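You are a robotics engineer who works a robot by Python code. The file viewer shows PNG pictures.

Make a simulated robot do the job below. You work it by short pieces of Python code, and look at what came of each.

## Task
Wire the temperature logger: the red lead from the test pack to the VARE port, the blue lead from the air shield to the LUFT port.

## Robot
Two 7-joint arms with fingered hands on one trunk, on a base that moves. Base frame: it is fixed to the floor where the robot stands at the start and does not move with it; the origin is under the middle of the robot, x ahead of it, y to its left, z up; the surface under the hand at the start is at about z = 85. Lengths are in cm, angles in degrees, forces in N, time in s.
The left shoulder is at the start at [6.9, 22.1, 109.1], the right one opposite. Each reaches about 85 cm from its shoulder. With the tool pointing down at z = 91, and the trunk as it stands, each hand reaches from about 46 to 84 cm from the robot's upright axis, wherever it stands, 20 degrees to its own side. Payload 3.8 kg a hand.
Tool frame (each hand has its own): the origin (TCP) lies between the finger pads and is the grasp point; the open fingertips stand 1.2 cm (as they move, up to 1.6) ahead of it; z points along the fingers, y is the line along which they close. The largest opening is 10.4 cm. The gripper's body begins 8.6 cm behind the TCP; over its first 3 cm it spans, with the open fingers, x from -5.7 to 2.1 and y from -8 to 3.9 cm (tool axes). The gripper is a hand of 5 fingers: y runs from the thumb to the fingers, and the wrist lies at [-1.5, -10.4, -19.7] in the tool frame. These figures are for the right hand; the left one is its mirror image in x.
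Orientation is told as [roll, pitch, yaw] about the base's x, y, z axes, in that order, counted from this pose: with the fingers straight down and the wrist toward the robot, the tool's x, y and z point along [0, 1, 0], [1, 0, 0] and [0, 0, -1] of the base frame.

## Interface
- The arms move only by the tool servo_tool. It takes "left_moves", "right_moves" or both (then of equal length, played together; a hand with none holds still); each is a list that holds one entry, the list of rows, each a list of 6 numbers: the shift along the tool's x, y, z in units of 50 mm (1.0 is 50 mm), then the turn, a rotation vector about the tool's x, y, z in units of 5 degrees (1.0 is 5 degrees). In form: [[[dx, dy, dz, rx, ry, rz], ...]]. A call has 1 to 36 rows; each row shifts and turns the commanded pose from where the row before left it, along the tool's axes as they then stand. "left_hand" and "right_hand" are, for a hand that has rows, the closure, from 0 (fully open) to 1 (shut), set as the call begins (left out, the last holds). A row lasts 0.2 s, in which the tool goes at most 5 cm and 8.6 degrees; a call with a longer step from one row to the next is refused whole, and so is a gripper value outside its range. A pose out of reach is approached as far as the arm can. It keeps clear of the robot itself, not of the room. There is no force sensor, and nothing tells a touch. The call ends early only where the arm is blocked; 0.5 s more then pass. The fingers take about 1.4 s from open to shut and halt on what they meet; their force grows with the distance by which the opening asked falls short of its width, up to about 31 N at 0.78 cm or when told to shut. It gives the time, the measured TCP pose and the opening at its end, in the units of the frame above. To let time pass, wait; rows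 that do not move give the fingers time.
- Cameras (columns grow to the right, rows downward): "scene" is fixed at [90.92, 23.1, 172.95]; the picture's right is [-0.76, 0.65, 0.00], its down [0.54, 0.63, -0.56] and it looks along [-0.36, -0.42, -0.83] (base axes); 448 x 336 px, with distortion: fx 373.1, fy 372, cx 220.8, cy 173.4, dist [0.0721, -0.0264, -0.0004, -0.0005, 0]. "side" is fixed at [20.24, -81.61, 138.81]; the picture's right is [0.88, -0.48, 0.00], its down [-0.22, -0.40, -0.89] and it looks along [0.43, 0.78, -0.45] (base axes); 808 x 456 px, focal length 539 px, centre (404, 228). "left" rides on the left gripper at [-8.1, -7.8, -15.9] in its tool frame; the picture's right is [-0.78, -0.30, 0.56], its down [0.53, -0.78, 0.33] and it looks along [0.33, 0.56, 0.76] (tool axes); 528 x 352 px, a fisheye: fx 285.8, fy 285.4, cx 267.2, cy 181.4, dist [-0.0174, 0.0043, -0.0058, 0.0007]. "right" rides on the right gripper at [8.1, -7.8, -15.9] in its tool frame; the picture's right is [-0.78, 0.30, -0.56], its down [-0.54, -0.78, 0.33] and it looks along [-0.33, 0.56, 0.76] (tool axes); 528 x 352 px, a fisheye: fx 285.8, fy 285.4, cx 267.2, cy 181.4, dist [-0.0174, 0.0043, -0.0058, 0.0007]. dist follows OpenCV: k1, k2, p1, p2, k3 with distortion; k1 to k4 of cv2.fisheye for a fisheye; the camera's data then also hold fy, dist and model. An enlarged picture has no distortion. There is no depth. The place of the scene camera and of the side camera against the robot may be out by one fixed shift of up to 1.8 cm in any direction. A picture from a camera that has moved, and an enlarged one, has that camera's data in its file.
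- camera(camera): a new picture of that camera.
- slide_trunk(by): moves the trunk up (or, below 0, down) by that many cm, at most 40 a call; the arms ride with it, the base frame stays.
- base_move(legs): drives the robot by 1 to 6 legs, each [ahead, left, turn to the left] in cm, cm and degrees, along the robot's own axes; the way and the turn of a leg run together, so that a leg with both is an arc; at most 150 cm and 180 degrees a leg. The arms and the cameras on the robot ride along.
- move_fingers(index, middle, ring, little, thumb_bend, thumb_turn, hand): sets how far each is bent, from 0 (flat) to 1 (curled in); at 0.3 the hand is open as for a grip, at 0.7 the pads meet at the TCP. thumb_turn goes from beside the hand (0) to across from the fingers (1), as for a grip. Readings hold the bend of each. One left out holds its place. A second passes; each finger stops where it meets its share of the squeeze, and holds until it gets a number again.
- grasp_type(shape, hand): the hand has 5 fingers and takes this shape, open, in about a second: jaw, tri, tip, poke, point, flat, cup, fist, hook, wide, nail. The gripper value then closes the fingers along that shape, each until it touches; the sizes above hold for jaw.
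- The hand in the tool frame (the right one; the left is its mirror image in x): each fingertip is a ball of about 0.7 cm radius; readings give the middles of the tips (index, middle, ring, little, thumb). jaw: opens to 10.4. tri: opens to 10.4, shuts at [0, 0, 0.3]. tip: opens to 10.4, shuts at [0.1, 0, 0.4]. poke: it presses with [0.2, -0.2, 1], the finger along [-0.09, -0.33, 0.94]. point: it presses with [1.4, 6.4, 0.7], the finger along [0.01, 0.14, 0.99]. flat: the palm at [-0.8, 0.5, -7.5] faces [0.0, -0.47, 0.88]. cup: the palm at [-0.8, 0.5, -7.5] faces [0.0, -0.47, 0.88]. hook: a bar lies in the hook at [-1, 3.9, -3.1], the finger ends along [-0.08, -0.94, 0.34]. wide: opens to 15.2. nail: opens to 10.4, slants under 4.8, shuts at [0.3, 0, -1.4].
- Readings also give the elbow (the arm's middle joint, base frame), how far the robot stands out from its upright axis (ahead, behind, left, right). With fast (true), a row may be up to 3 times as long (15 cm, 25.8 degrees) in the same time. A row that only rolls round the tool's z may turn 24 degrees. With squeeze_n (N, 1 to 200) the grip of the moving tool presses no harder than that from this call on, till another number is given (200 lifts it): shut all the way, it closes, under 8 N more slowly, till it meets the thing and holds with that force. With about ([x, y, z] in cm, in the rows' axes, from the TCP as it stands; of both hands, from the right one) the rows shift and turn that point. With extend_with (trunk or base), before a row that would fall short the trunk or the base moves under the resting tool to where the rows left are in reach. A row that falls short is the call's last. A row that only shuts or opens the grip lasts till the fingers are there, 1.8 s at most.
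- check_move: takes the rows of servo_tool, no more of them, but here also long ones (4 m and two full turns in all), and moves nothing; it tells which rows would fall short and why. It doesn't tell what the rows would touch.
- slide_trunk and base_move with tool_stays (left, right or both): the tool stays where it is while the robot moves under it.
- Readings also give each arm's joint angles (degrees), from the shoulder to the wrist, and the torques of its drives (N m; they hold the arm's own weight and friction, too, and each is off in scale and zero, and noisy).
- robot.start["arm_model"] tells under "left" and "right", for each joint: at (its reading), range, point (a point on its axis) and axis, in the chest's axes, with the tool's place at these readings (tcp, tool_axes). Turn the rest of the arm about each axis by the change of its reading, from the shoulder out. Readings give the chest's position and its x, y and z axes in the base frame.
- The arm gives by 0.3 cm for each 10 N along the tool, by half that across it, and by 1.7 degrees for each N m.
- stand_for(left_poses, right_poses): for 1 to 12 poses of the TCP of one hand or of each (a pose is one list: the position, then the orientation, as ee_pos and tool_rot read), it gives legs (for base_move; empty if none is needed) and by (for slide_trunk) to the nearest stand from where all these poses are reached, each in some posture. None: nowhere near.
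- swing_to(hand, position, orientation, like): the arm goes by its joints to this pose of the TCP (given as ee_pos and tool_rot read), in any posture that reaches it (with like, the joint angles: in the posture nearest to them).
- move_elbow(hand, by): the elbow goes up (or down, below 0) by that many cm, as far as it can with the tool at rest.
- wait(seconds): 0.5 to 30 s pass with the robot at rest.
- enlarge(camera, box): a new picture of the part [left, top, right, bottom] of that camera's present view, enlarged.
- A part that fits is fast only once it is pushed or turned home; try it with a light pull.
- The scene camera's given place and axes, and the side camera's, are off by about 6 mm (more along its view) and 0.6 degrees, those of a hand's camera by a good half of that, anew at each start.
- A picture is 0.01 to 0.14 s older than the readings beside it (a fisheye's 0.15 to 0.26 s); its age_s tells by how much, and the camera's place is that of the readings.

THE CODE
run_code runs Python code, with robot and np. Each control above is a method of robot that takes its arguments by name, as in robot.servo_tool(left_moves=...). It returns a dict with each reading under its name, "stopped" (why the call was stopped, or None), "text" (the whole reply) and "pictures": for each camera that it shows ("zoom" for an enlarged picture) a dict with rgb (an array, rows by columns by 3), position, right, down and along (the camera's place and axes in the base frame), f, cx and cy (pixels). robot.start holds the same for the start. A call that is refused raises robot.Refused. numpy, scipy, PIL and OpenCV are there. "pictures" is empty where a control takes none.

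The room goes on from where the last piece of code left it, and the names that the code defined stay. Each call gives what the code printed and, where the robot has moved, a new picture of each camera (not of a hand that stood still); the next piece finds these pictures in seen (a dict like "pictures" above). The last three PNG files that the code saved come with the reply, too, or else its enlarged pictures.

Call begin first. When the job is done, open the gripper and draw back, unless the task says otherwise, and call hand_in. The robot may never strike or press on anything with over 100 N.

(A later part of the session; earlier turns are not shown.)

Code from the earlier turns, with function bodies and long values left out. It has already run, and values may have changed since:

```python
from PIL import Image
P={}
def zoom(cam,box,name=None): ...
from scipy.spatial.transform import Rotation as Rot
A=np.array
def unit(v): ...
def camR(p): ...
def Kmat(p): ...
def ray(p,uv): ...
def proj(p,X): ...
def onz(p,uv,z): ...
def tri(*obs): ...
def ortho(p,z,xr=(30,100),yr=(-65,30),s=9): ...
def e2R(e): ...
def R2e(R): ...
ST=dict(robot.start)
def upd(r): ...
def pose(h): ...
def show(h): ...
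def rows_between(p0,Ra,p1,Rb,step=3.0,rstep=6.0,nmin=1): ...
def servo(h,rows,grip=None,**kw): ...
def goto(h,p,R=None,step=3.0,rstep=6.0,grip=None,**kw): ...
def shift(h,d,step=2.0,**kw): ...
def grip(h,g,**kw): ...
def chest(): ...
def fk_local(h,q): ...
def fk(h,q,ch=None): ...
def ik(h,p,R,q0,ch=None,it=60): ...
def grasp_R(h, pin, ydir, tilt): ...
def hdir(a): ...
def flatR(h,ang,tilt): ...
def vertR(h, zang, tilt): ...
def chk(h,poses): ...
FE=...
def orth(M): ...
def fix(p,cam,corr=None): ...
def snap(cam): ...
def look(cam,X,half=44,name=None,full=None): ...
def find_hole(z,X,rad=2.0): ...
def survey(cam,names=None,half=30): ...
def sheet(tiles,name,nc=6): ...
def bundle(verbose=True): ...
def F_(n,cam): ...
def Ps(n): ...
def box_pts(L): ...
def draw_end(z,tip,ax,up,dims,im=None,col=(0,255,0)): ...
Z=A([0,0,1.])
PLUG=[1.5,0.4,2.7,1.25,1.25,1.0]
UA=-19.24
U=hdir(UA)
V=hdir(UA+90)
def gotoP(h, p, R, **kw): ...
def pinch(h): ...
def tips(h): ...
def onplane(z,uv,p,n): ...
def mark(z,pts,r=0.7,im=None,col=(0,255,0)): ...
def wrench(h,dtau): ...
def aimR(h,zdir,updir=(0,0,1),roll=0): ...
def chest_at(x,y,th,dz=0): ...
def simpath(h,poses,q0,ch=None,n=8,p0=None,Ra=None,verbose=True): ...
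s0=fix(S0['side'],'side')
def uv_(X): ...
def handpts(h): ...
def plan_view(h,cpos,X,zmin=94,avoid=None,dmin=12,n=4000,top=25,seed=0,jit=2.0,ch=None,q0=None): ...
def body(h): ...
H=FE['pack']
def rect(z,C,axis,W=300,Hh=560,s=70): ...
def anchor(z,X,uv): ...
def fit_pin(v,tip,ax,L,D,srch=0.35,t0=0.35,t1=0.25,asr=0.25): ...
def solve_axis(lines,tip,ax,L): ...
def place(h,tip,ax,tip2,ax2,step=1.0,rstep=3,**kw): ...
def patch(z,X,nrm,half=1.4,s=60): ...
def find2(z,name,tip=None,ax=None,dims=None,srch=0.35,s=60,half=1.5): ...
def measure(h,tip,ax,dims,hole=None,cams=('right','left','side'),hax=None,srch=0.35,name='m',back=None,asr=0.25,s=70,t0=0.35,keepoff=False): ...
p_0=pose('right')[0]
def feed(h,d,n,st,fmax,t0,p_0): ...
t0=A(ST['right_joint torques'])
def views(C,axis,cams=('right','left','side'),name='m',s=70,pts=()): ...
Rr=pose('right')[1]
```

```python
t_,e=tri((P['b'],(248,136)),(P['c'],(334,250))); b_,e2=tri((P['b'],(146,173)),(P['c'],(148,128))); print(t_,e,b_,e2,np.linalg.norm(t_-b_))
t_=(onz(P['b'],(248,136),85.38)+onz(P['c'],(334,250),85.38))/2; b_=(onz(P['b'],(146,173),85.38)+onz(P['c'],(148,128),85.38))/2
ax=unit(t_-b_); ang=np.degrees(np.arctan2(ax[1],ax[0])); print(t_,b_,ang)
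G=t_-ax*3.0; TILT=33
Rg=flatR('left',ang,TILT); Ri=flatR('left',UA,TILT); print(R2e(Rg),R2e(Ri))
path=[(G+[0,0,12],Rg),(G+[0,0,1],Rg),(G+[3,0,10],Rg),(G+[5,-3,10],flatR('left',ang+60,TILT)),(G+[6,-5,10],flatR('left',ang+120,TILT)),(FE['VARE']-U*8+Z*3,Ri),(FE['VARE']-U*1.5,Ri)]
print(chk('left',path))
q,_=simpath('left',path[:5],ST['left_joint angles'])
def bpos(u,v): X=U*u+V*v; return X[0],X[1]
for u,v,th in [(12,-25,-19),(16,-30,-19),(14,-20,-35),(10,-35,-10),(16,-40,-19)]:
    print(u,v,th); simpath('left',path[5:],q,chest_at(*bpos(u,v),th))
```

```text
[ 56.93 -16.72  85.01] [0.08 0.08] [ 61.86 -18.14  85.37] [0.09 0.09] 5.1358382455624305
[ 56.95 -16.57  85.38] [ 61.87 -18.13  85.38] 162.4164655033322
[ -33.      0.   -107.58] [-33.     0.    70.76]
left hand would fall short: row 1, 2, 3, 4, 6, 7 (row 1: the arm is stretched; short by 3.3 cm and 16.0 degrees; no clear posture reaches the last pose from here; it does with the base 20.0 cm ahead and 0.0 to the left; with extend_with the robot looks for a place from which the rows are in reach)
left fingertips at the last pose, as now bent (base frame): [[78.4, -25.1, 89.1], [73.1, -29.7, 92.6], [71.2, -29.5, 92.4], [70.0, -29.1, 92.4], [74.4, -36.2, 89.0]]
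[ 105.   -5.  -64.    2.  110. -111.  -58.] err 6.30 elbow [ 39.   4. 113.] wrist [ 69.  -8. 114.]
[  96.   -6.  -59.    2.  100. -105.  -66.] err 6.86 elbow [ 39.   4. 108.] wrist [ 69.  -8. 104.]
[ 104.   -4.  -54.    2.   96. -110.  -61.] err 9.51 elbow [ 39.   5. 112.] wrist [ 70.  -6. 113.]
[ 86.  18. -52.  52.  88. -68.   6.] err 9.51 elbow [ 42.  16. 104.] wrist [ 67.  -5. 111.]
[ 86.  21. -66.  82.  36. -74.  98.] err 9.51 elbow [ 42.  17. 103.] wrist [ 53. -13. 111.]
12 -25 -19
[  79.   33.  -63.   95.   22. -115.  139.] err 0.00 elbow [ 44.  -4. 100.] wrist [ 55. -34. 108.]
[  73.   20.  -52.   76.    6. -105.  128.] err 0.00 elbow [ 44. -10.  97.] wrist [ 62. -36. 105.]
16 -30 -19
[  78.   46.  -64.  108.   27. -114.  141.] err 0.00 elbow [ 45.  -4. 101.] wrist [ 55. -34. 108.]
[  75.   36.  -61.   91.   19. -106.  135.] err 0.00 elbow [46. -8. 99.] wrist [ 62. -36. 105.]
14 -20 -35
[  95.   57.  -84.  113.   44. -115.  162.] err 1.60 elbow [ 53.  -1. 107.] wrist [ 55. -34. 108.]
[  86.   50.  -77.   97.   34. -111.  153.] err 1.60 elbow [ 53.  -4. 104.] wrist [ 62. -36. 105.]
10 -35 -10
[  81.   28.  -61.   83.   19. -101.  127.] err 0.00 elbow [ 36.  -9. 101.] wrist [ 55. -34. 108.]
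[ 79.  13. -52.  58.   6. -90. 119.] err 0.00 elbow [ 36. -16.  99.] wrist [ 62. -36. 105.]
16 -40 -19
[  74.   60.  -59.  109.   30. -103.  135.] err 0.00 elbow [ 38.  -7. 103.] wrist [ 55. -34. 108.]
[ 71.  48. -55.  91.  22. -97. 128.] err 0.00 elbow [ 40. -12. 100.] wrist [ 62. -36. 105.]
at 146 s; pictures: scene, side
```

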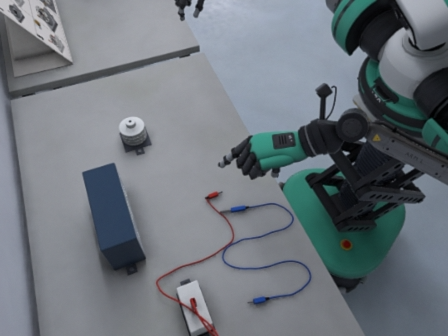

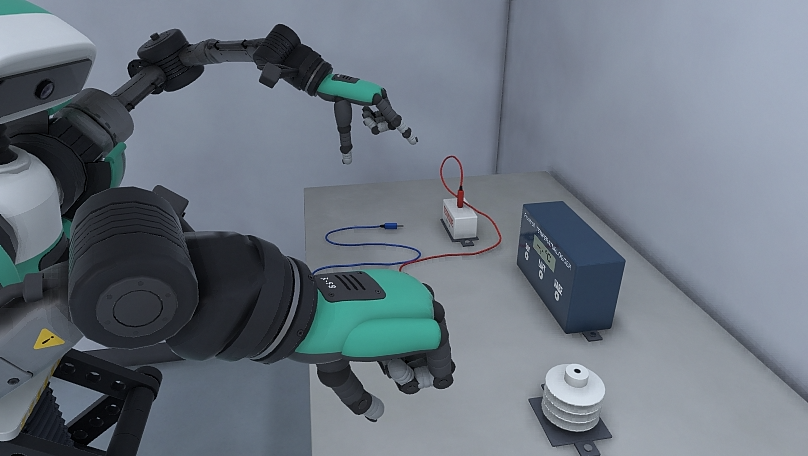

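```python
for uv in [(145,370),(66,352),(100,270),(62,420)]:
    print(uv,[onplane(s0,uv,A([0,y,0]),A([0,1.,0])) for y in (-15,0,15)])
for dz in [0,8]:
  for u,v,th in [(12,-22,-19),(15,-26,-19),(13,-30,-10),(16,-18,-19)]:
    print('---',u,v,th,dz); ch=chest_at(*bpos(u,v),th,dz)
    q0=ik('left',*path[3],[86,18,-52,52,88,-68,6],ch)[0]
    q,_=simpath('left',[path[0]],q0,ch,verbose=False)
    simpath('left',path[1:3]+path[4:],q,ch)
```

```text
(145, 370) [array([ 17.8, -15. ,  87.7]), array([17.09,  0.  , 76.23]), array([16.38, 15.  , 64.76])]
(66, 352) [array([  9.96, -15.  ,  94.09]), array([ 7.49,  0.  , 84.06]), array([ 5.02, 15.  , 74.02])]
(100, 270) [array([ 16.12, -15.  , 104.25]), array([15.03,  0.  , 96.5 ]), array([13.94, 15.  , 88.75])]
(62, 420) [array([  6.95, -15.  ,  83.94]), array([ 3.8 ,  0.  , 71.62]), array([ 0.66, 15.  , 59.31])]
--- 12 -22 -19 0
[  87.   43.  -75.   57.  124. -105.  -59.] err 0.00 elbow [ 45.   4. 104.] wrist [ 74. -11. 102.]
[  99.   36.  -76.   43.  126. -115.  -58.] err 0.00 elbow [ 47.  -0. 108.] wrist [ 77. -11. 111.]
[ 82.  72. -64. 121.  54. -64.  96.] err 0.00 elbow [ 37.  16. 106.] wrist [ 53. -13. 111.]
[  86.   30.  -71.   93.   28. -115.  145.] err 0.00 elbow [ 46.  -3. 102.] wrist [ 55. -34. 108.]
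[  79.   19.  -61.   73.   13. -105.  134.] err 0.00 elbow [45. -8. 99.] wrist [ 62. -36. 105.]
--- 15 -26 -19 0
[  86.   52.  -77.   65.  126. -105.  -61.] err 0.00 elbow [ 45.   3. 104.] wrist [ 74. -11. 102.]
[  99.   46.  -79.   53.  129. -114.  -59.] err 0.00 elbow [ 47.   0. 108.] wrist [ 77. -11. 111.]
[ 79.  83. -63. 125.  58. -59.  93.] err 0.00 elbow [ 35.  14. 108.] wrist [ 53. -13. 111.]
[  84.   40.  -71.  104.   30. -115.  146.] err 0.10 elbow [ 47.  -3. 103.] wrist [ 55. -34. 108.]
[  79.   30.  -65.   86.   20. -107.  138.] err 0.10 elbow [ 47.  -7. 100.] wrist [ 62. -36. 105.]
--- 13 -30 -10 0
[  93.   24.  -82.   25.  120. -115.  -78.] err 0.83 elbow [ 42.  -8. 105.] wrist [ 74. -11. 102.]
[ 103.   25.  -81.   26.  121. -115.  -72.] err 7.53 elbow [ 42.  -7. 110.] wrist [ 75. -11. 112.]
[   6.  -23.  -97.    2.   92.  -37. -172.] err 156.24 elbow [  7. -25.  84.] wrist [  3. -36.  53.]
[ 143.    8. -147.   91.   87.  -64. -172.] err 156.24 elbow [ 37. -14. 126.] wrist [ 55. -34. 108.]
[ 130.    4. -147.   71.   87.  -62. -172.] err 156.24 elbow [ 40. -16. 121.] wrist [ 61. -36. 105.]
--- 16 -18 -19 0
[ 81.  50. -70.  76. 124. -98. -50.] err 0.00 elbow [ 49.   9. 103.] wrist [ 74. -11. 102.]
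[  93.   45.  -72.   67.  128. -107.  -46.] err 0.00 elbow [ 50.   7. 107.] wrist [ 77. -11. 111.]
[ 81.  71. -64. 130.  50. -71. 104.] err 0.00 elbow [ 43.  18. 106.] wrist [ 53. -13. 111.]
[  97.   29.  -87.  100.   43. -115.  160.] err 0.71 elbow [ 52.  -1. 107.] wrist [ 55. -34. 108.]
[  88.   22.  -78.   82.   30. -110.  149.] err 0.71 elbow [ 52.  -5. 103.] wrist [ 62. -36. 105.]
--- 12 -22 -19 8
[  79.   39.  -72.   49.  118. -102.  -67.] err 0.00 elbow [ 45.   2. 108.] wrist [ 74. -11. 102.]
[  90.   35.  -74.   41.  120. -111.  -65.] err 0.00 elbow [ 46.  -1. 113.] wrist [ 77. -11. 111.]
[ 65.  70. -60. 120.  41. -58.  99.] err 0.00 elbow [ 37.  16. 111.] wrist [ 53. -13. 111.]
[  58.   19.  -47.   91.   -5. -111.  130.] err 0.00 elbow [41. -6. 99.] wrist [ 55. -34. 108.]
[ 54.  -3. -21.  69. -34. -93. 114.] err 0.00 elbow [ 37. -16.  97.] wrist [ 62. -36. 105.]
--- 15 -26 -19 8
[  77.   48.  -73.   58.  120. -101.  -68.] err 0.00 elbow [ 45.   1. 109.] wrist [ 74. -11. 102.]
[  89.   45.  -76.   52.  124. -110.  -65.] err 0.00 elbow [ 46.  -0. 113.] wrist [ 77. -11. 111.]
[ 63.  81. -60. 124.  45. -50.  99.] err 0.00 elbow [ 35.  14. 114.] wrist [ 53. -13. 111.]
[  56.   30.  -48.  101.    1. -113.  132.] err 0.00 elbow [42. -5. 99.] wrist [ 55. -34. 108.]
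[ 45.  -1. -17.  82. -36. -94. 108.] err 0.00 elbow [ 36. -18.  94.] wrist [ 62. -36. 105.]
--- 13 -30 -10 8
[  86.   15.  -67.    9.  101. -115.  -89.] err 1.06 elbow [ 42. -12. 110.] wrist [ 74. -11. 103.]
[  96.   14.  -72.    7.  106. -115.  -85.] err 3.48 elbow [ 42. -13. 115.] wrist [ 75. -11. 112.]
[ 168.  -23.  -93.    2.   75.  -97. -172.] err 125.78 elbow [ 21. -28. 141.] wrist [ 31. -41. 169.]
[ 167.  -23.  -68.    2.  100. -102. -172.] err 125.78 elbow [ 20. -27. 141.] wrist [ 32. -41. 169.]
[  77.  -23. -103.    2.   69.  -63. -172.] err 125.78 elbow [ 33. -30. 106.] wrist [ 59. -46.  93.]
--- 16 -18 -19 8
[ 73.  46. -69.  70. 118. -94. -57.] err 0.00 elbow [ 48.   8. 107.] wrist [ 74. -11. 102.]
[  84.   44.  -70.   65.  123. -102.  -53.] err 0.00 elbow [ 50.   7. 111.] wrist [ 77. -11. 111.]
[ 63.  69. -60. 129.  36. -64. 107.] err 0.00 elbow [ 42.  18. 110.] wrist [ 53. -13. 111.]
[  49.   11.  -42.   97.  -19. -115.  124.] err 1.16 elbow [42. -7. 95.] wrist [ 55. -34. 108.]
[ 47.  -8. -22.  78. -41. -97. 113.] err 1.16 elbow [ 39. -15.  95.] wrist [ 62. -36. 105.]
at 146 s; pictures: none, as the robot has not moved
```

```python
def base_to(u,v,th,**kw):
    x,y,h=ST['robot x, y, heading']; X,Y=bpos(u,v); d=Rot.from_euler('z',-h,degrees=True).as_matrix()@A([X-x,Y-y,0])
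    legs=[[float(d[0]),float(d[1]),0.]]
    if abs(th-h)>1.5: legs.append([0.,0.,float(th-h)])
    r=upd(robot.base_move(legs=legs,**kw)); x,y,h=ST['robot x, y, heading']; print('base u,v,h',uv_(A([x,y,0]))[:2],h)
def rel(p):
    x,y,h=ST['robot x, y, heading']; return A([x,y,0])+Rot.from_euler('z',h,degrees=True).as_matrix()@A(p,float)
pp=rel([30,-46,98]); Rr=e2R([0,0,-30]); print(chk('right',[(pp,Rr)]))
goto('right',pp,Rr); show('right')
upd(robot.slide_trunk(by=5))
base_to(15,-19,-19); show('left'); show('right'); print(ST['chest position'],ST['chest axes'])
print(chk('left',path))
```

```text
every row is in reach
right fingertips at the last pose, as now bent (base frame): [[15.6, -54.5, 97.5], [12.7, -53.9, 102.6], [11.7, -55.1, 103.4], [11.0, -56.0, 104.1], [11.4, -52.0, 97.6]]
right pos [ 13.53 -53.22  98.04] rot [  0.    0.  -29.9] w 3.29 q [ -20.4   45.4   75.6  138.1   74.2 -102.3   12. ] elbow [-17.32 -41.83  93.55]
base u,v,h [ 14.67 -19.63] -18.9
left pos [ 66.83 -29.31 115.03] rot [  0.1 -20.1 -39.1] w 9.85 q [ 92.6  52.1 -58.  109.   63.4 -69.9  35. ] elbow [ 45.34  10.22 114.86]
right pos [ 21.59 -76.4  102.85] rot [ -0.1   0.  -29.9] w 3.29 q [  -8.6   43.1   63.9  136.8   65.1 -109.6    9.4] elbow [ -6.14 -65.06  96.15]
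[8.51, -23.68, 115.58] [[0.9371, -0.3204, -0.1383], [0.3237, 0.9462, 0.0011], [0.1305, -0.0458, 0.9904]]
every row is in reach
left fingertips at the last pose, as now bent (base frame): [[78.3, -24.8, 89.1], [73.0, -29.4, 92.7], [71.2, -29.2, 92.5], [69.9, -28.9, 92.5], [74.4, -36.0, 89.1]]
at 153 s; pictures: scene, right, left, side
```

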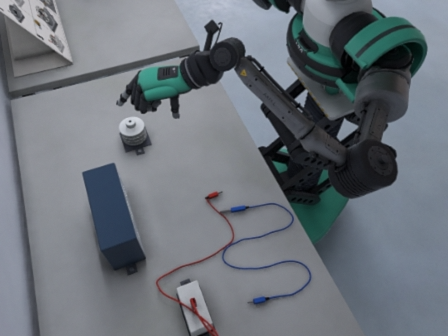

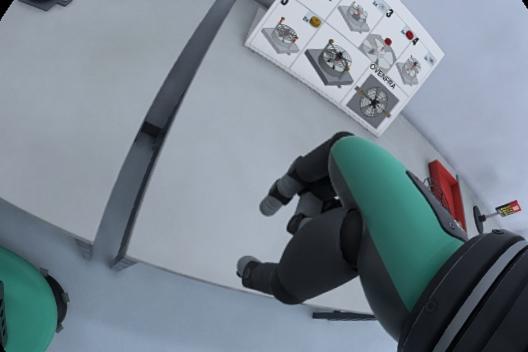

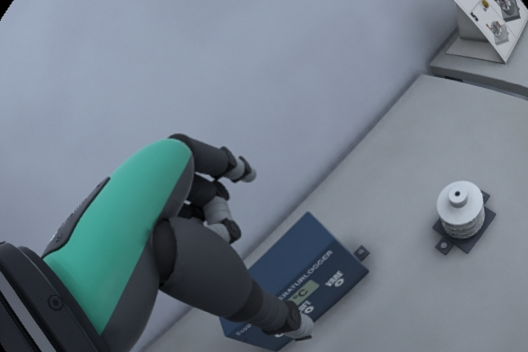

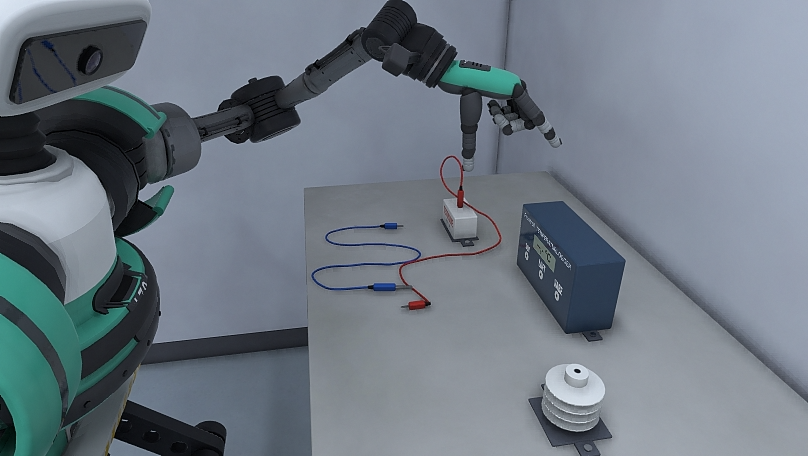

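```python
look('side',G,30,'d')
gotoP('left',G+[0,0,14],Rg,grip=0.72,step=2.5,rstep=5)
gotoP('left',G+[0,0,4.5],Rg,step=1.5); upd(robot.wait(seconds=0.5)); show('left'); print(tips('left'))
look('left',G+[0,0,1],55,'b'); look('side',G+[0,0,2],40,'a')
Image.fromarray(draw_end(P['d'],t_,ax,Z,PLUG)).save('d.png')
```

```text
left pos [ 59.65 -17.57  90.19] rot [ -33.    -0.1 -107. ] w 2.67 q [  72.4   40.8  -60.5   61.7  114.3 -104.4  -54.4] elbow [ 45.8    5.1  106.28]
[[ 58.85 -19.58  89.83]
 [ 62.86 -18.15  93.67]
 [ 64.77 -18.34  93.47]
 [ 65.94 -18.7   93.29]
 [ 60.05 -15.38  89.94]]
at 160 s; pictures: scene, left, side, b.png, a.png, d.png
```

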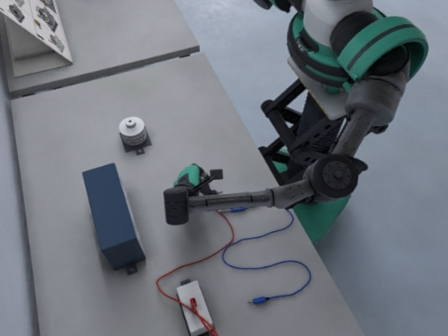

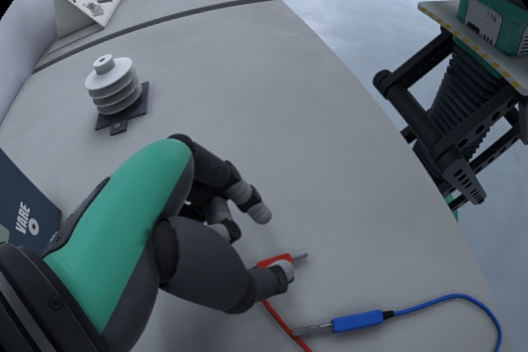

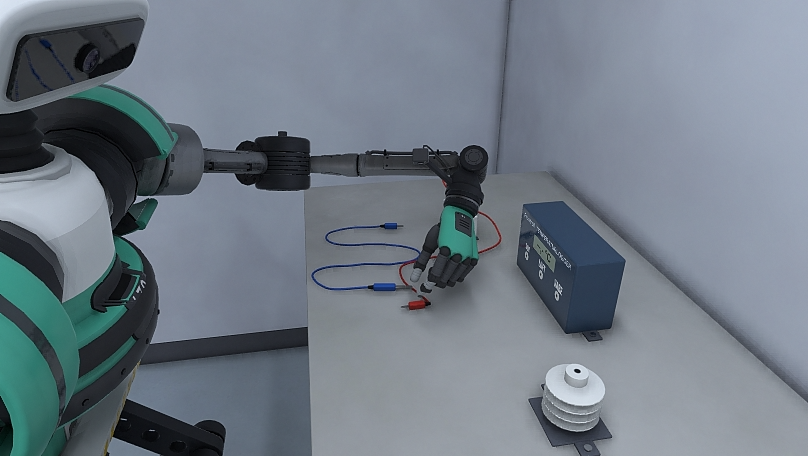

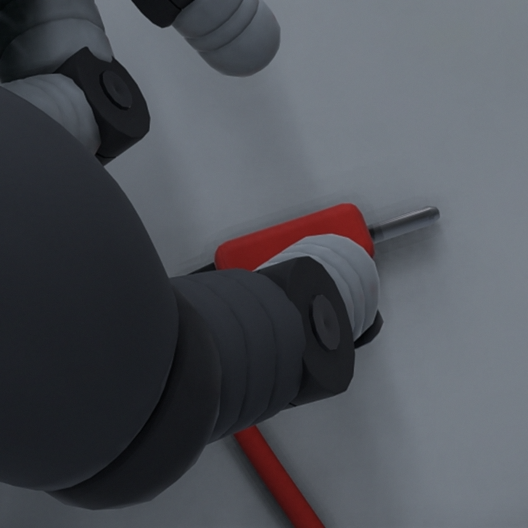

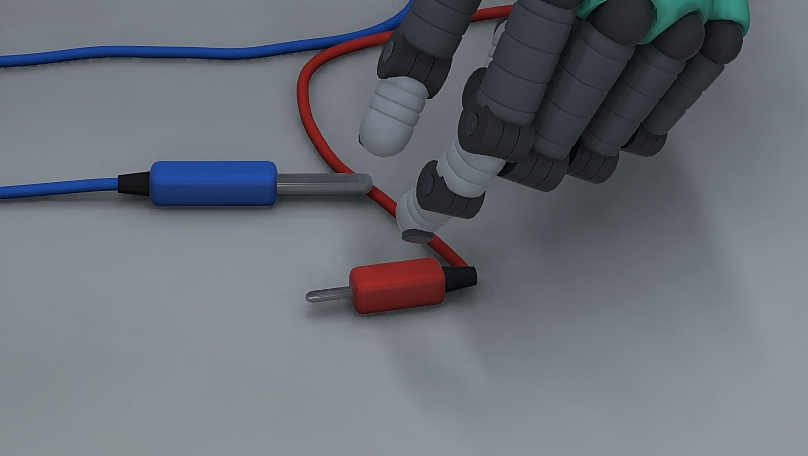

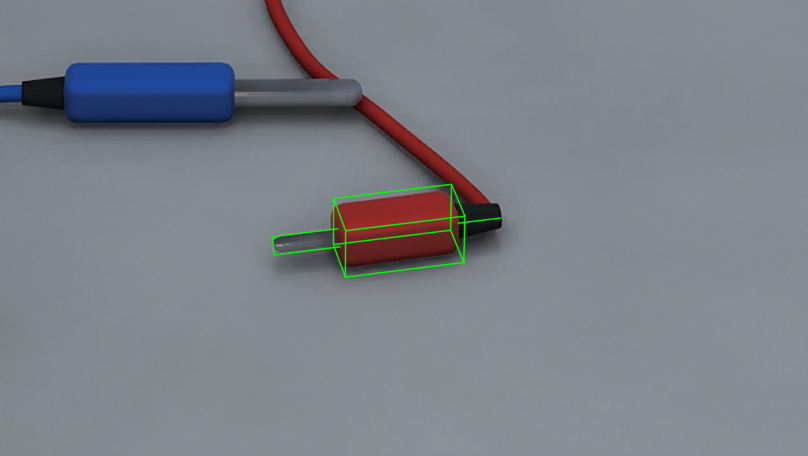

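```python
ib=tri((P['b'],(241,38)),(P['a'],(420,213))); tb=tri((P['b'],(336,285)),(P['a'],(386,131))); print(ib,tb)
mid=(ib[0]+tb[0])/2; tt=tri((P['b'],(439,213)),(P['a'],(306,297))); print('tip',tt,t_)
lat=np.cross(Z,ax); print('along from tip',(t_-mid)@ax,'lateral',(mid-t_)@lat,'z',mid[2],pinch('left'))
d=(G-mid)*[1,1,0]; print(d)
shift('left',d+[0,0,-3.3],step=1.0); t0=A(ST['left_joint torques']); print(pinch('left'))
def touch(h,n=10,st=0.12,fmax=3.0):
    shift(h,[0,0,-st]); t0=A(ST[h+'_joint torques'])
    for i in range(n):
        shift(h,[0,0,-st]); F=wrench(h,A(ST[h+'_joint torques'])-t0); print(i,pinch(h),F)
        if F[2]>fmax: break
    return t0
t0=touch('left')
look('left',G,50,'b'); look('side',G,30,'a');
```

```text
(array([ 58.81, -19.63,  89.58]), array([0.16, 0.16])) (array([ 60.01, -15.52,  89.68]), array([0.23, 0.23]))
tip (array([ 56.85, -16.47,  85.41]), array([0.15, 0.15])) [ 56.95 -16.57  85.38]
along from tip 2.6429185525304186 lateral 0.21257784353913778 z 89.62782191860717 [ 59.45 -17.48  89.89]
[ 0.4   0.09 -0.  ]
[ 59.92 -17.5   86.51]
0 [ 59.85 -17.5   86.41] [-0.02  0.47 -0.02]
1 [ 59.92 -17.52  86.15] [-0.31  0.79  0.25]
2 [ 60.05 -17.37  86.18] [ 0.41  1.08 -0.38]
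3 [ 60.04 -17.42  85.98] [-0.55  0.79 -0.28]
4 [ 60.08 -17.46  86.07] [-0.09 -0.5   1.84]
5 [ 60.06 -17.43  85.99] [-1.14  0.86  2.64]
6 [ 60.07 -17.5   86.02] [0.61 0.9  5.7 ]
at 165 s; pictures: scene, left, side, b.png, a.png
```

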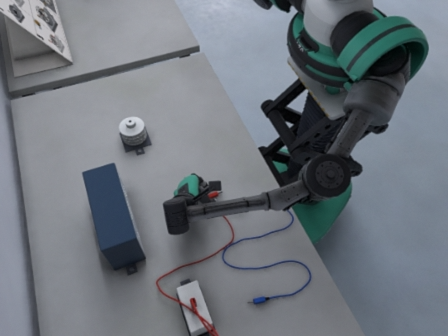

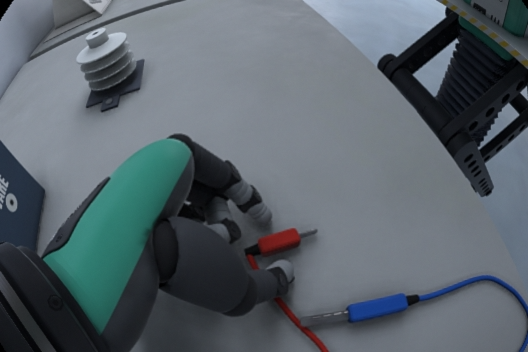

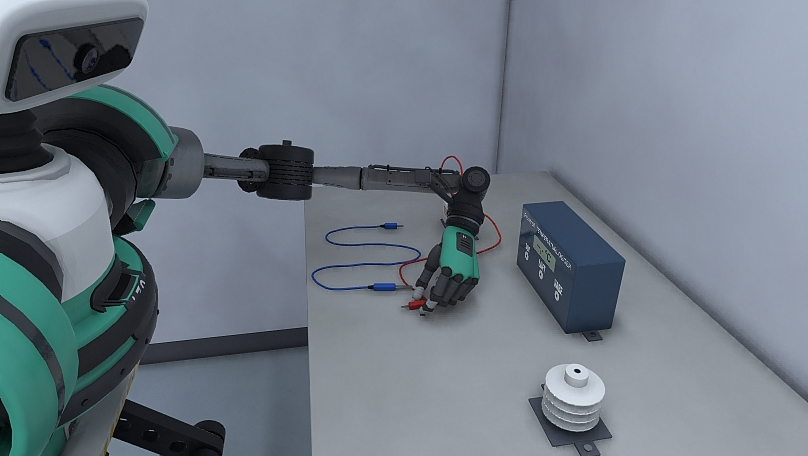

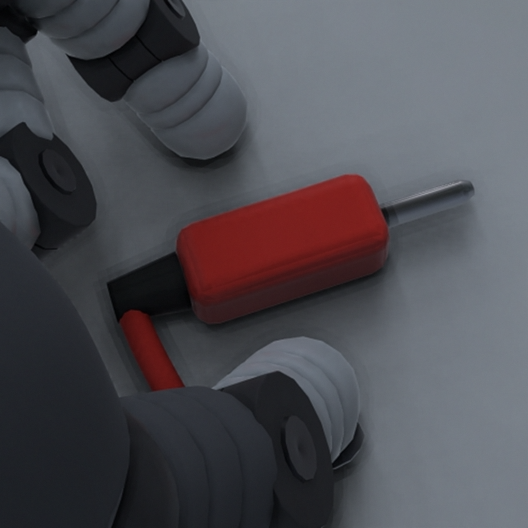

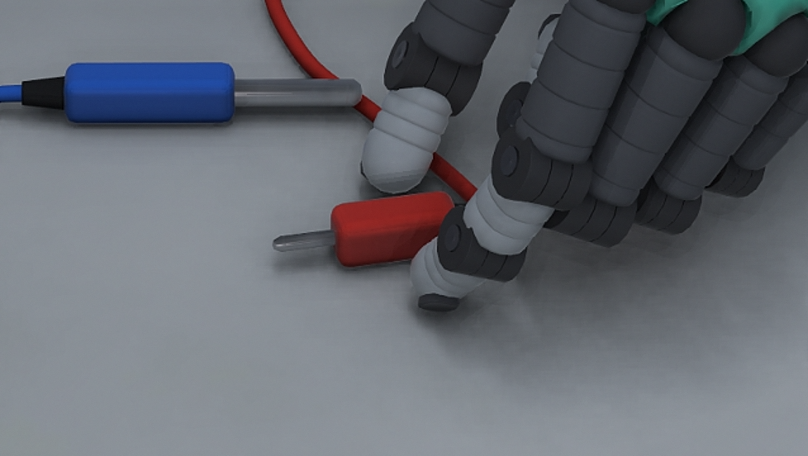

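```python
shift('left',A([0,0,0.3])); shift('left',ax*0.12); print(pinch('left'),wrench('left',A(ST['left_joint torques'])-t0))
grip('left',1.0,squeeze_n=6); upd(robot.wait(seconds=0.7)); print(ST['left_width'],ST['left_fingertips'])
grip('left',1.0,squeeze_n=16); upd(robot.wait(seconds=0.5)); print(ST['left_width'],ST['left_fingertips'],wrench('left',A(ST['left_joint torques'])-t0))
shift('left',[0,0,0.8],step=0.4); upd(robot.wait(seconds=0.5))
look('left',G+[0,0,.8],50,'b'); look('side',G,30,'a');
```

```text
[ 60.03 -17.51  85.93] [ 0.97 -1.12  1.66]
0.56 [[-0.12, 1.07, 0.55], [0.8, -0.25, -5.39], [2.46, -0.55, -6.13], [3.72, -0.68, -6.67], [-0.1, -1.3, 0.3]]
0.55 [[-0.05, 0.9, 0.36], [0.82, -0.22, -5.76], [2.44, -0.38, -6.44], [3.71, -0.6, -6.98], [-0.12, -1.22, 0.33]] [ 0.38 -0.31  0.53]
at 171 s; pictures: scene, left, side, b.png, a.png
```

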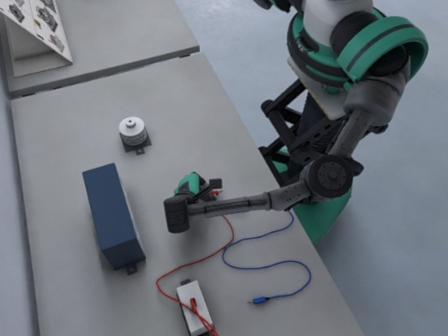

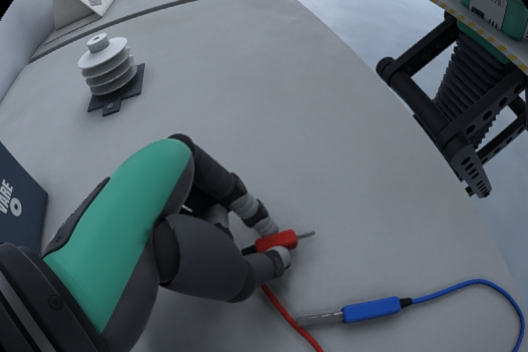

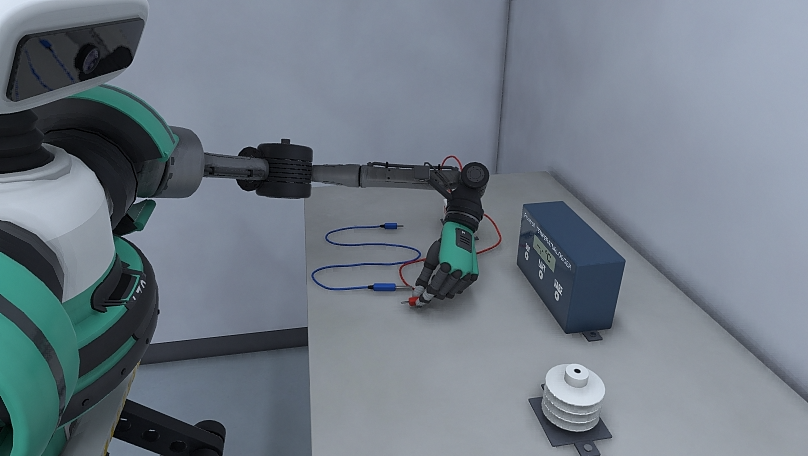

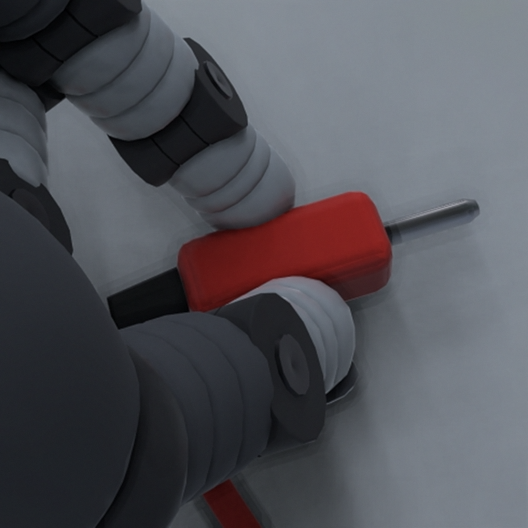

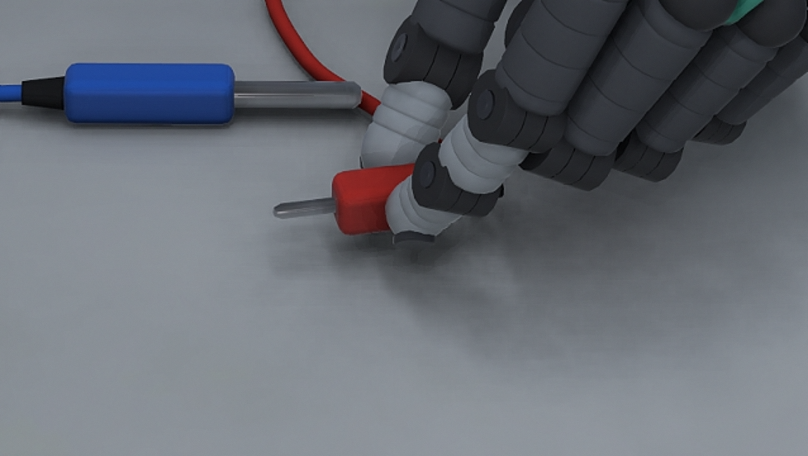

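```python
shift('left',U*2.5+Z*0.5,step=0.7)
shift('left',Z*5,step=1.0)
look('side',G,50,'a')
pth=[(G+[4,-2,8],flatR('left',ang+60,TILT)),(G+[6,-6,8],flatR('left',ang+120,TILT)),(FE['VARE']-U*9+Z*2,Ri)]
print(chk('left',pth))
for p,R in pth:
    gotoP('left',p,R,step=1.2,rstep=4); show('left')
upd(robot.wait(seconds=1))
look('side',FE['VARE']-U*5,45,'b'); look('left',FE['VARE']-U*5,70,'c');
```

```text
every row is in reach
left fingertips at the last pose, as now bent (base frame): [[69.9, -27.1, 90.9], [65.6, -26.8, 95.7], [63.8, -26.4, 95.3], [62.6, -26.1, 95.0], [69.1, -29.2, 90.9]]
left pos [ 63.9  -19.41  93.71] rot [-33.1  -0.1 -47.4] w 0.57 q [ 61.5  65.3 -53.6  93.6 110.8 -59.   -2.9] elbow [ 39.72  16.16 107.85]
left pos [ 65.83 -23.28  93.39] rot [-32.6   0.   12.4] w 0.57 q [ 63.   65.3 -61.8 121.2  38.  -62.9 102.7] elbow [ 39.41  16.14 108.07]
left pos [ 69.11 -27.84  91.49] rot [-32.8   0.   70.9] w 0.57 q [  68.7   25.3  -66.4   93.9   15.8 -115.3  145.6] elbow [ 45.9   -2.47 102.51]
at 185 s; pictures: scene, left, side, a.png, b.png, c.png
```

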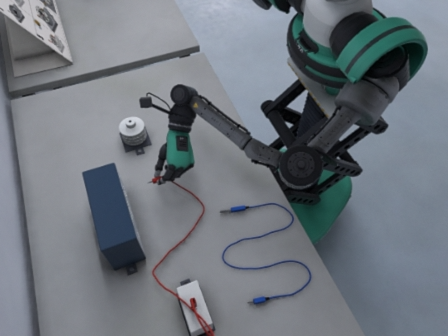

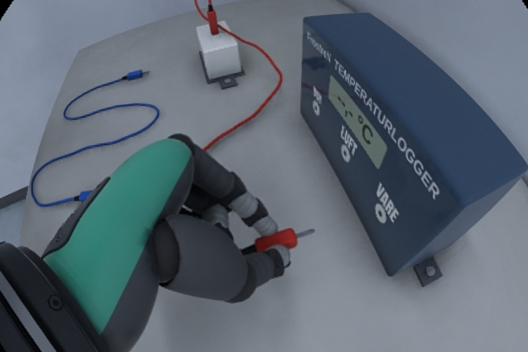

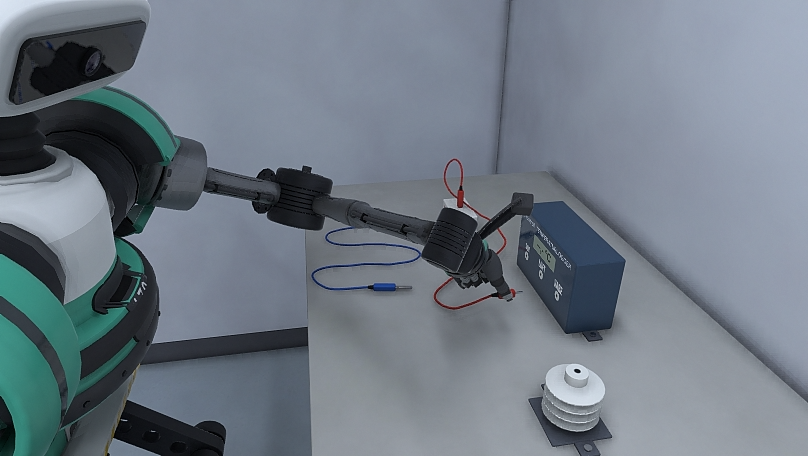

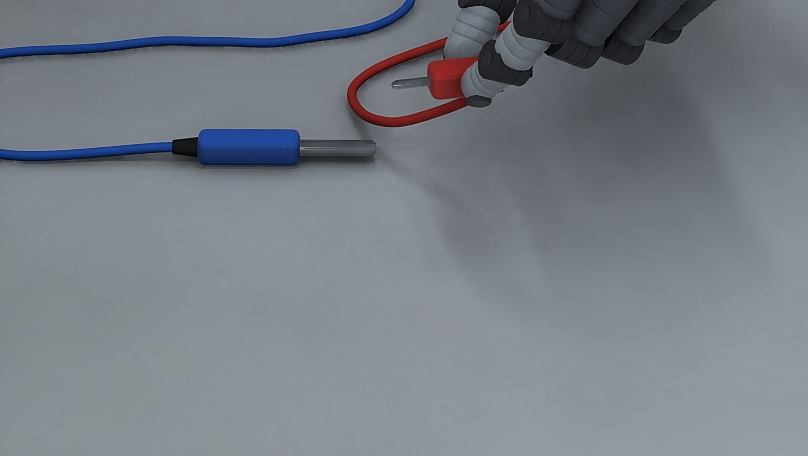

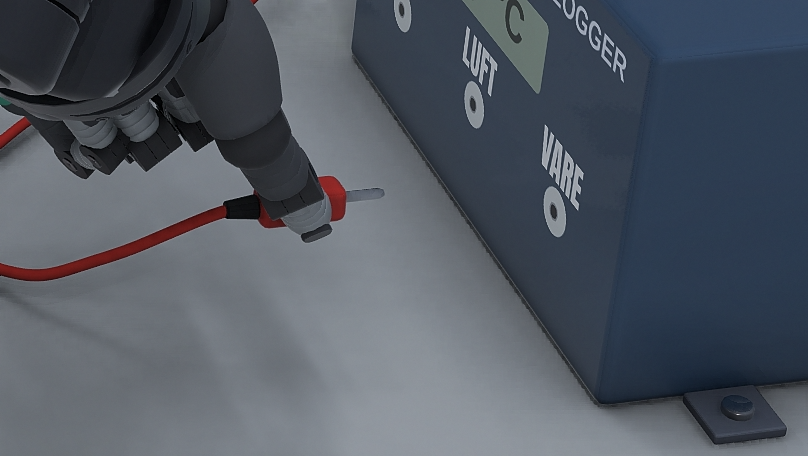

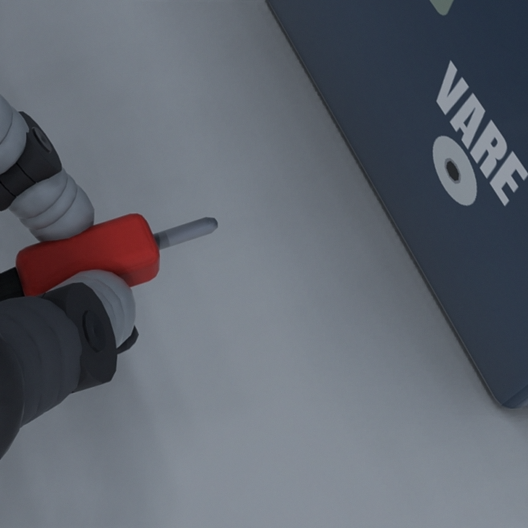

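```python
grip('left',1.0,squeeze_n=22); upd(robot.wait(seconds=0.5)); print(ST['left_width'],ST['left_fingertips'])
tp,e=tri((P['b'],(384,192)),(P['c'],(217,222))); print(tp,e)
PLUG[1]=0.35
tp,axp=measure('left',tp,U,PLUG,cams=('left','side','scene'),s=110,t0=0.25,srch=0.25,asr=0.15); HV=FE['VARE']
print(uv_(tp-HV),np.degrees(uv_(axp)[1:]))
```

```text
0.58 [[-0.2, 0.95, 0.34], [0.8, -0.18, -5.94], [2.44, -0.38, -6.44], [3.71, -0.6, -6.98], [-0.21, -1.24, 0.27]]
[ 72.3  -29.04  90.74] [0.11 0.11]
   left resid mm 0.09 0.08
   side resid mm -0.34 -0.28
   scene resid mm -0.25 -0.2
[-5.75 -0.22  1.47] [-3.27  1.05]
at 186 s; pictures: scene, side, m.png
```

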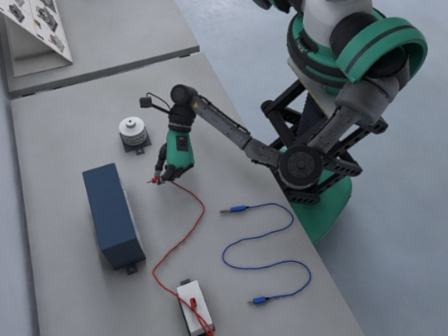

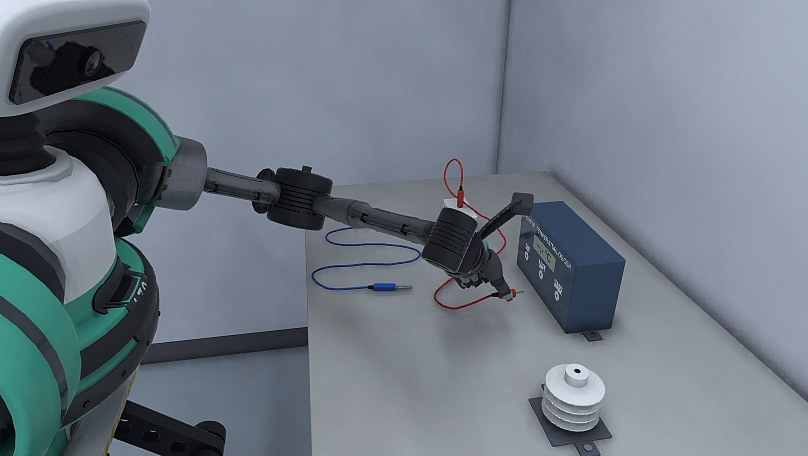

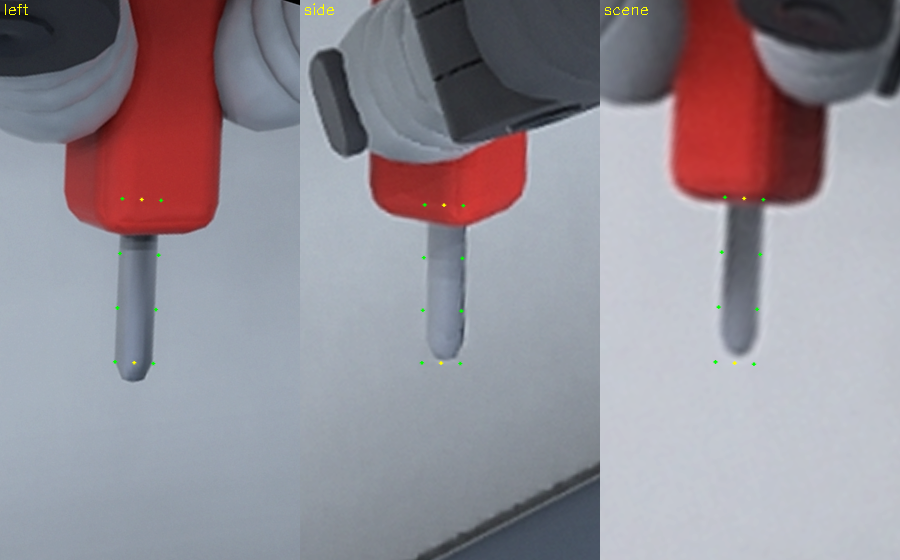

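```python
place('left',tp,axp,HV-U*1.2,U); upd(robot.wait(seconds=1)); show('left')
tp,axp=measure('left',HV-U*1.2,U,PLUG,hole='VARE',cams=('left','side','scene'),s=110,t0=0.25,srch=0.3,asr=0.15,back=0.2)
print(uv_(tp-HV)*10,np.degrees(uv_(axp)[1:]))
```

```text
left pos [ 73.49 -29.35  90.21] rot [-32.   -0.1  73.9] w 0.46 q [  71.7   18.5  -67.2   77.5   15.5 -109.4  144.5] elbow [ 46.21  -6.28 103.37]
  anchor left [2.29 0.87] mm [ 9.4 72. ]
  anchor side [ 0.31 -0.02] mm [11.4 72. ]
   left resid mm 0.05 -0.01
   side resid mm -0.2 0.02
   scene resid mm -0.14 0.02
[-12.     1.91  -0.2 ] [ 4.65 -0.4 ]
at 188 s; pictures: scene, left, side, m.png
```

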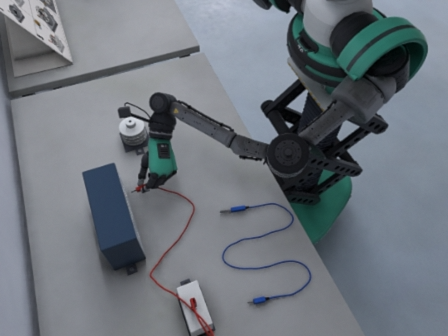

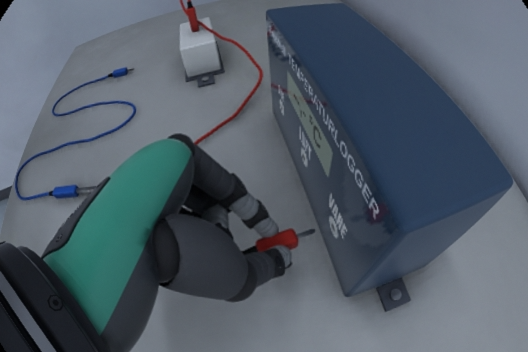

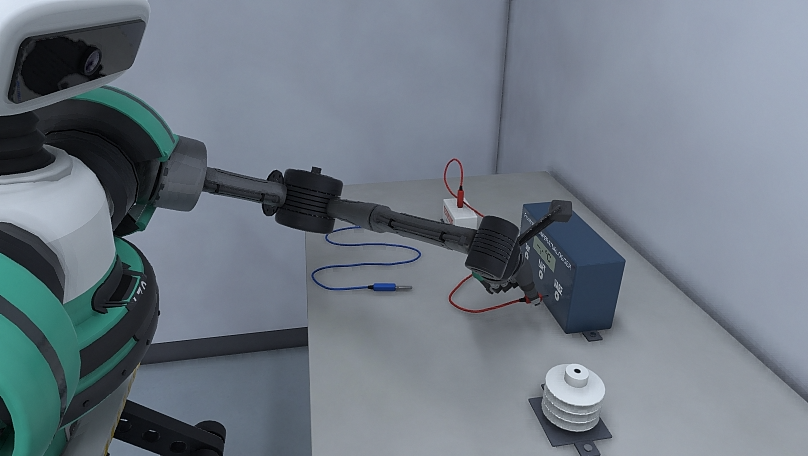

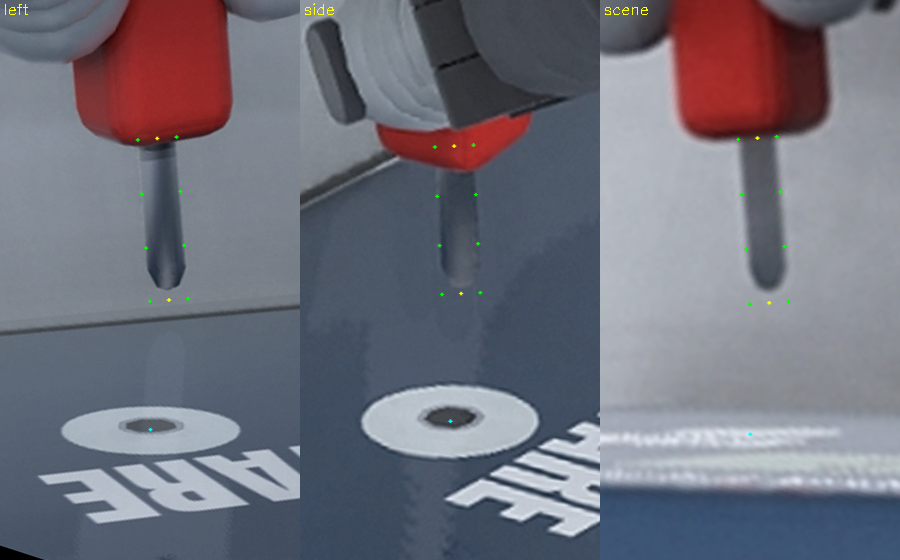

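```python
for i in range(3):
    upd(robot.wait(seconds=1.5))
    tp,axp=measure('left',tp,axp,PLUG,hole='VARE',hax=U,cams=('left','side','scene'),s=110,t0=0.35,srch=0.3,asr=0.15,back=0.2)
    print(uv_(tp-HV)*10,np.degrees(uv_(axp)[1:]),ST['left_width'],ST['left_fingertips'][0],ST['left_fingertips'][4])
```

```text
anchor left [2.21 0.79] mm [ 9.8 72. ]
  anchor side [0.27 0.  ] mm [11.4 72. ]
   left resid mm 0.04 0.05
   side resid mm -0.14 -0.17
   scene resid mm -0.1 -0.12
[-12.01   2.    -0.13] [5.69 0.01] 0.47 [-0.2, 0.91, 0.41] [-0.24, -1.29, 0.33]
  anchor left [2.3  0.87] mm [ 9.8 72. ]
  anchor side [ 0.31 -0.02] mm [11.4 72. ]
   left resid mm 0.03 0.05
   side resid mm -0.1 -0.18
   scene resid mm -0.07 -0.12
[-11.88   0.76   0.44] [3.71 0.83] 0.45 [-0.18, 0.93, 0.38] [-0.24, -1.29, 0.33]
  anchor left [2.24 0.83] mm [ 9.3 72. ]
  anchor side [0.27 0.  ] mm [11.4 72. ]
   left resid mm 0.03 0.05
   side resid mm -0.1 -0.18
   scene resid mm -0.07 -0.13
[-11.88   0.76   0.39] [3.76 0.49] 0.45 [-0.18, 0.93, 0.38] [-0.24, -1.29, 0.33]
at 193 s; pictures: scene, side, m.png
```

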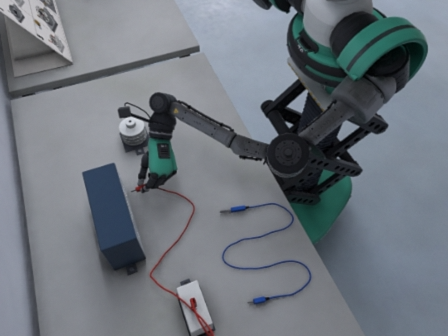

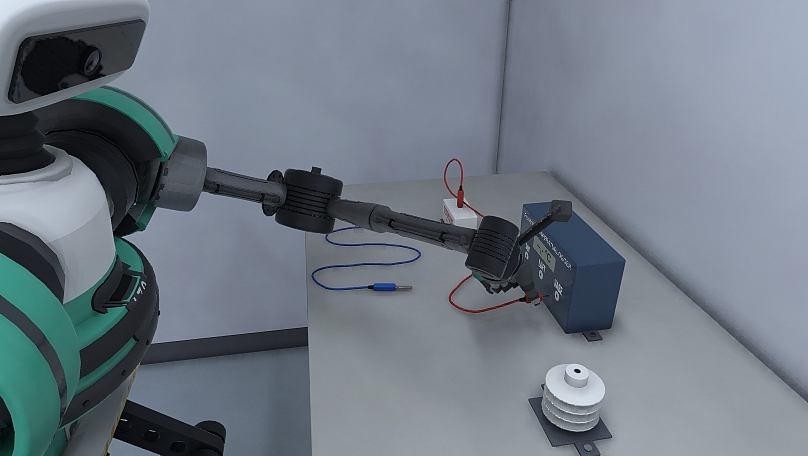

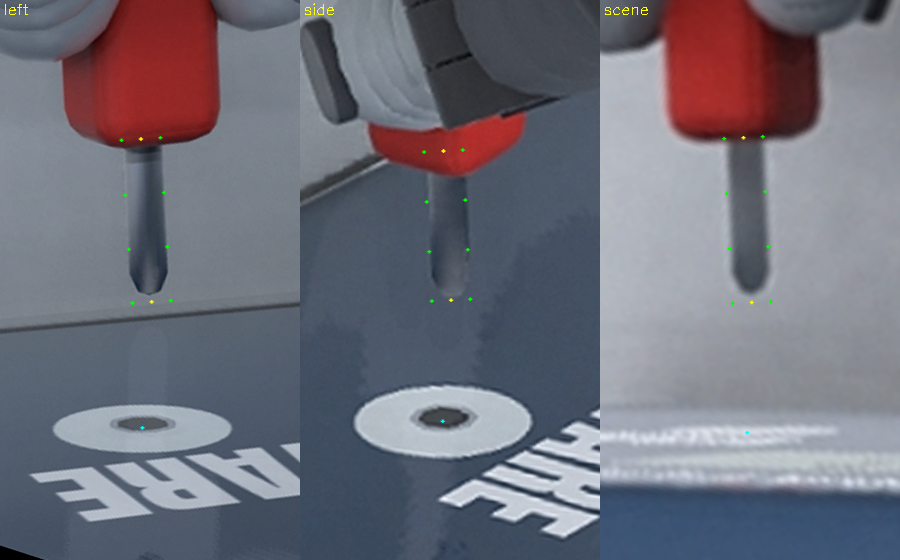

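```python
place('left',tp,axp,HV-U*0.3,U,step=0.4,rstep=1.5)
tp,axp=HV-U*0.35,U
for i in range(2):
    upd(robot.wait(seconds=1.5))
    tp,axp=measure('left',tp,axp,PLUG,hole='VARE',hax=U,cams=('left','side','scene'),s=110,t0=0.35,srch=0.3,asr=0.15,back=0.2)
    print(uv_(tp-HV)*10,np.degrees(uv_(axp)[1:]),ST['left_width'],ST['left_fingertips'][0],ST['left_fingertips'][4])
```

```text
anchor side [0.3  0.05] mm [11.3 64. ]
   left resid mm -0.07 0.0
   side resid mm 0.27 -0.01
   scene resid mm 0.2 -0.01
[-3.5   0.32 -0.14] [ 0.05 -0.84] 0.45 [-0.18, 0.93, 0.38] [-0.24, -1.29, 0.33]
  anchor side [0.27 0.  ] mm [11.1 64. ]
   left resid mm -0.09 0.02
   side resid mm 0.32 -0.07
   scene resid mm 0.24 -0.05
[-3.5   0.35 -0.13] [ 0.29 -0.94] 0.45 [-0.18, 0.93, 0.38] [-0.24, -1.29, 0.33]
at 197 s; pictures: scene, left, side, m.png
```

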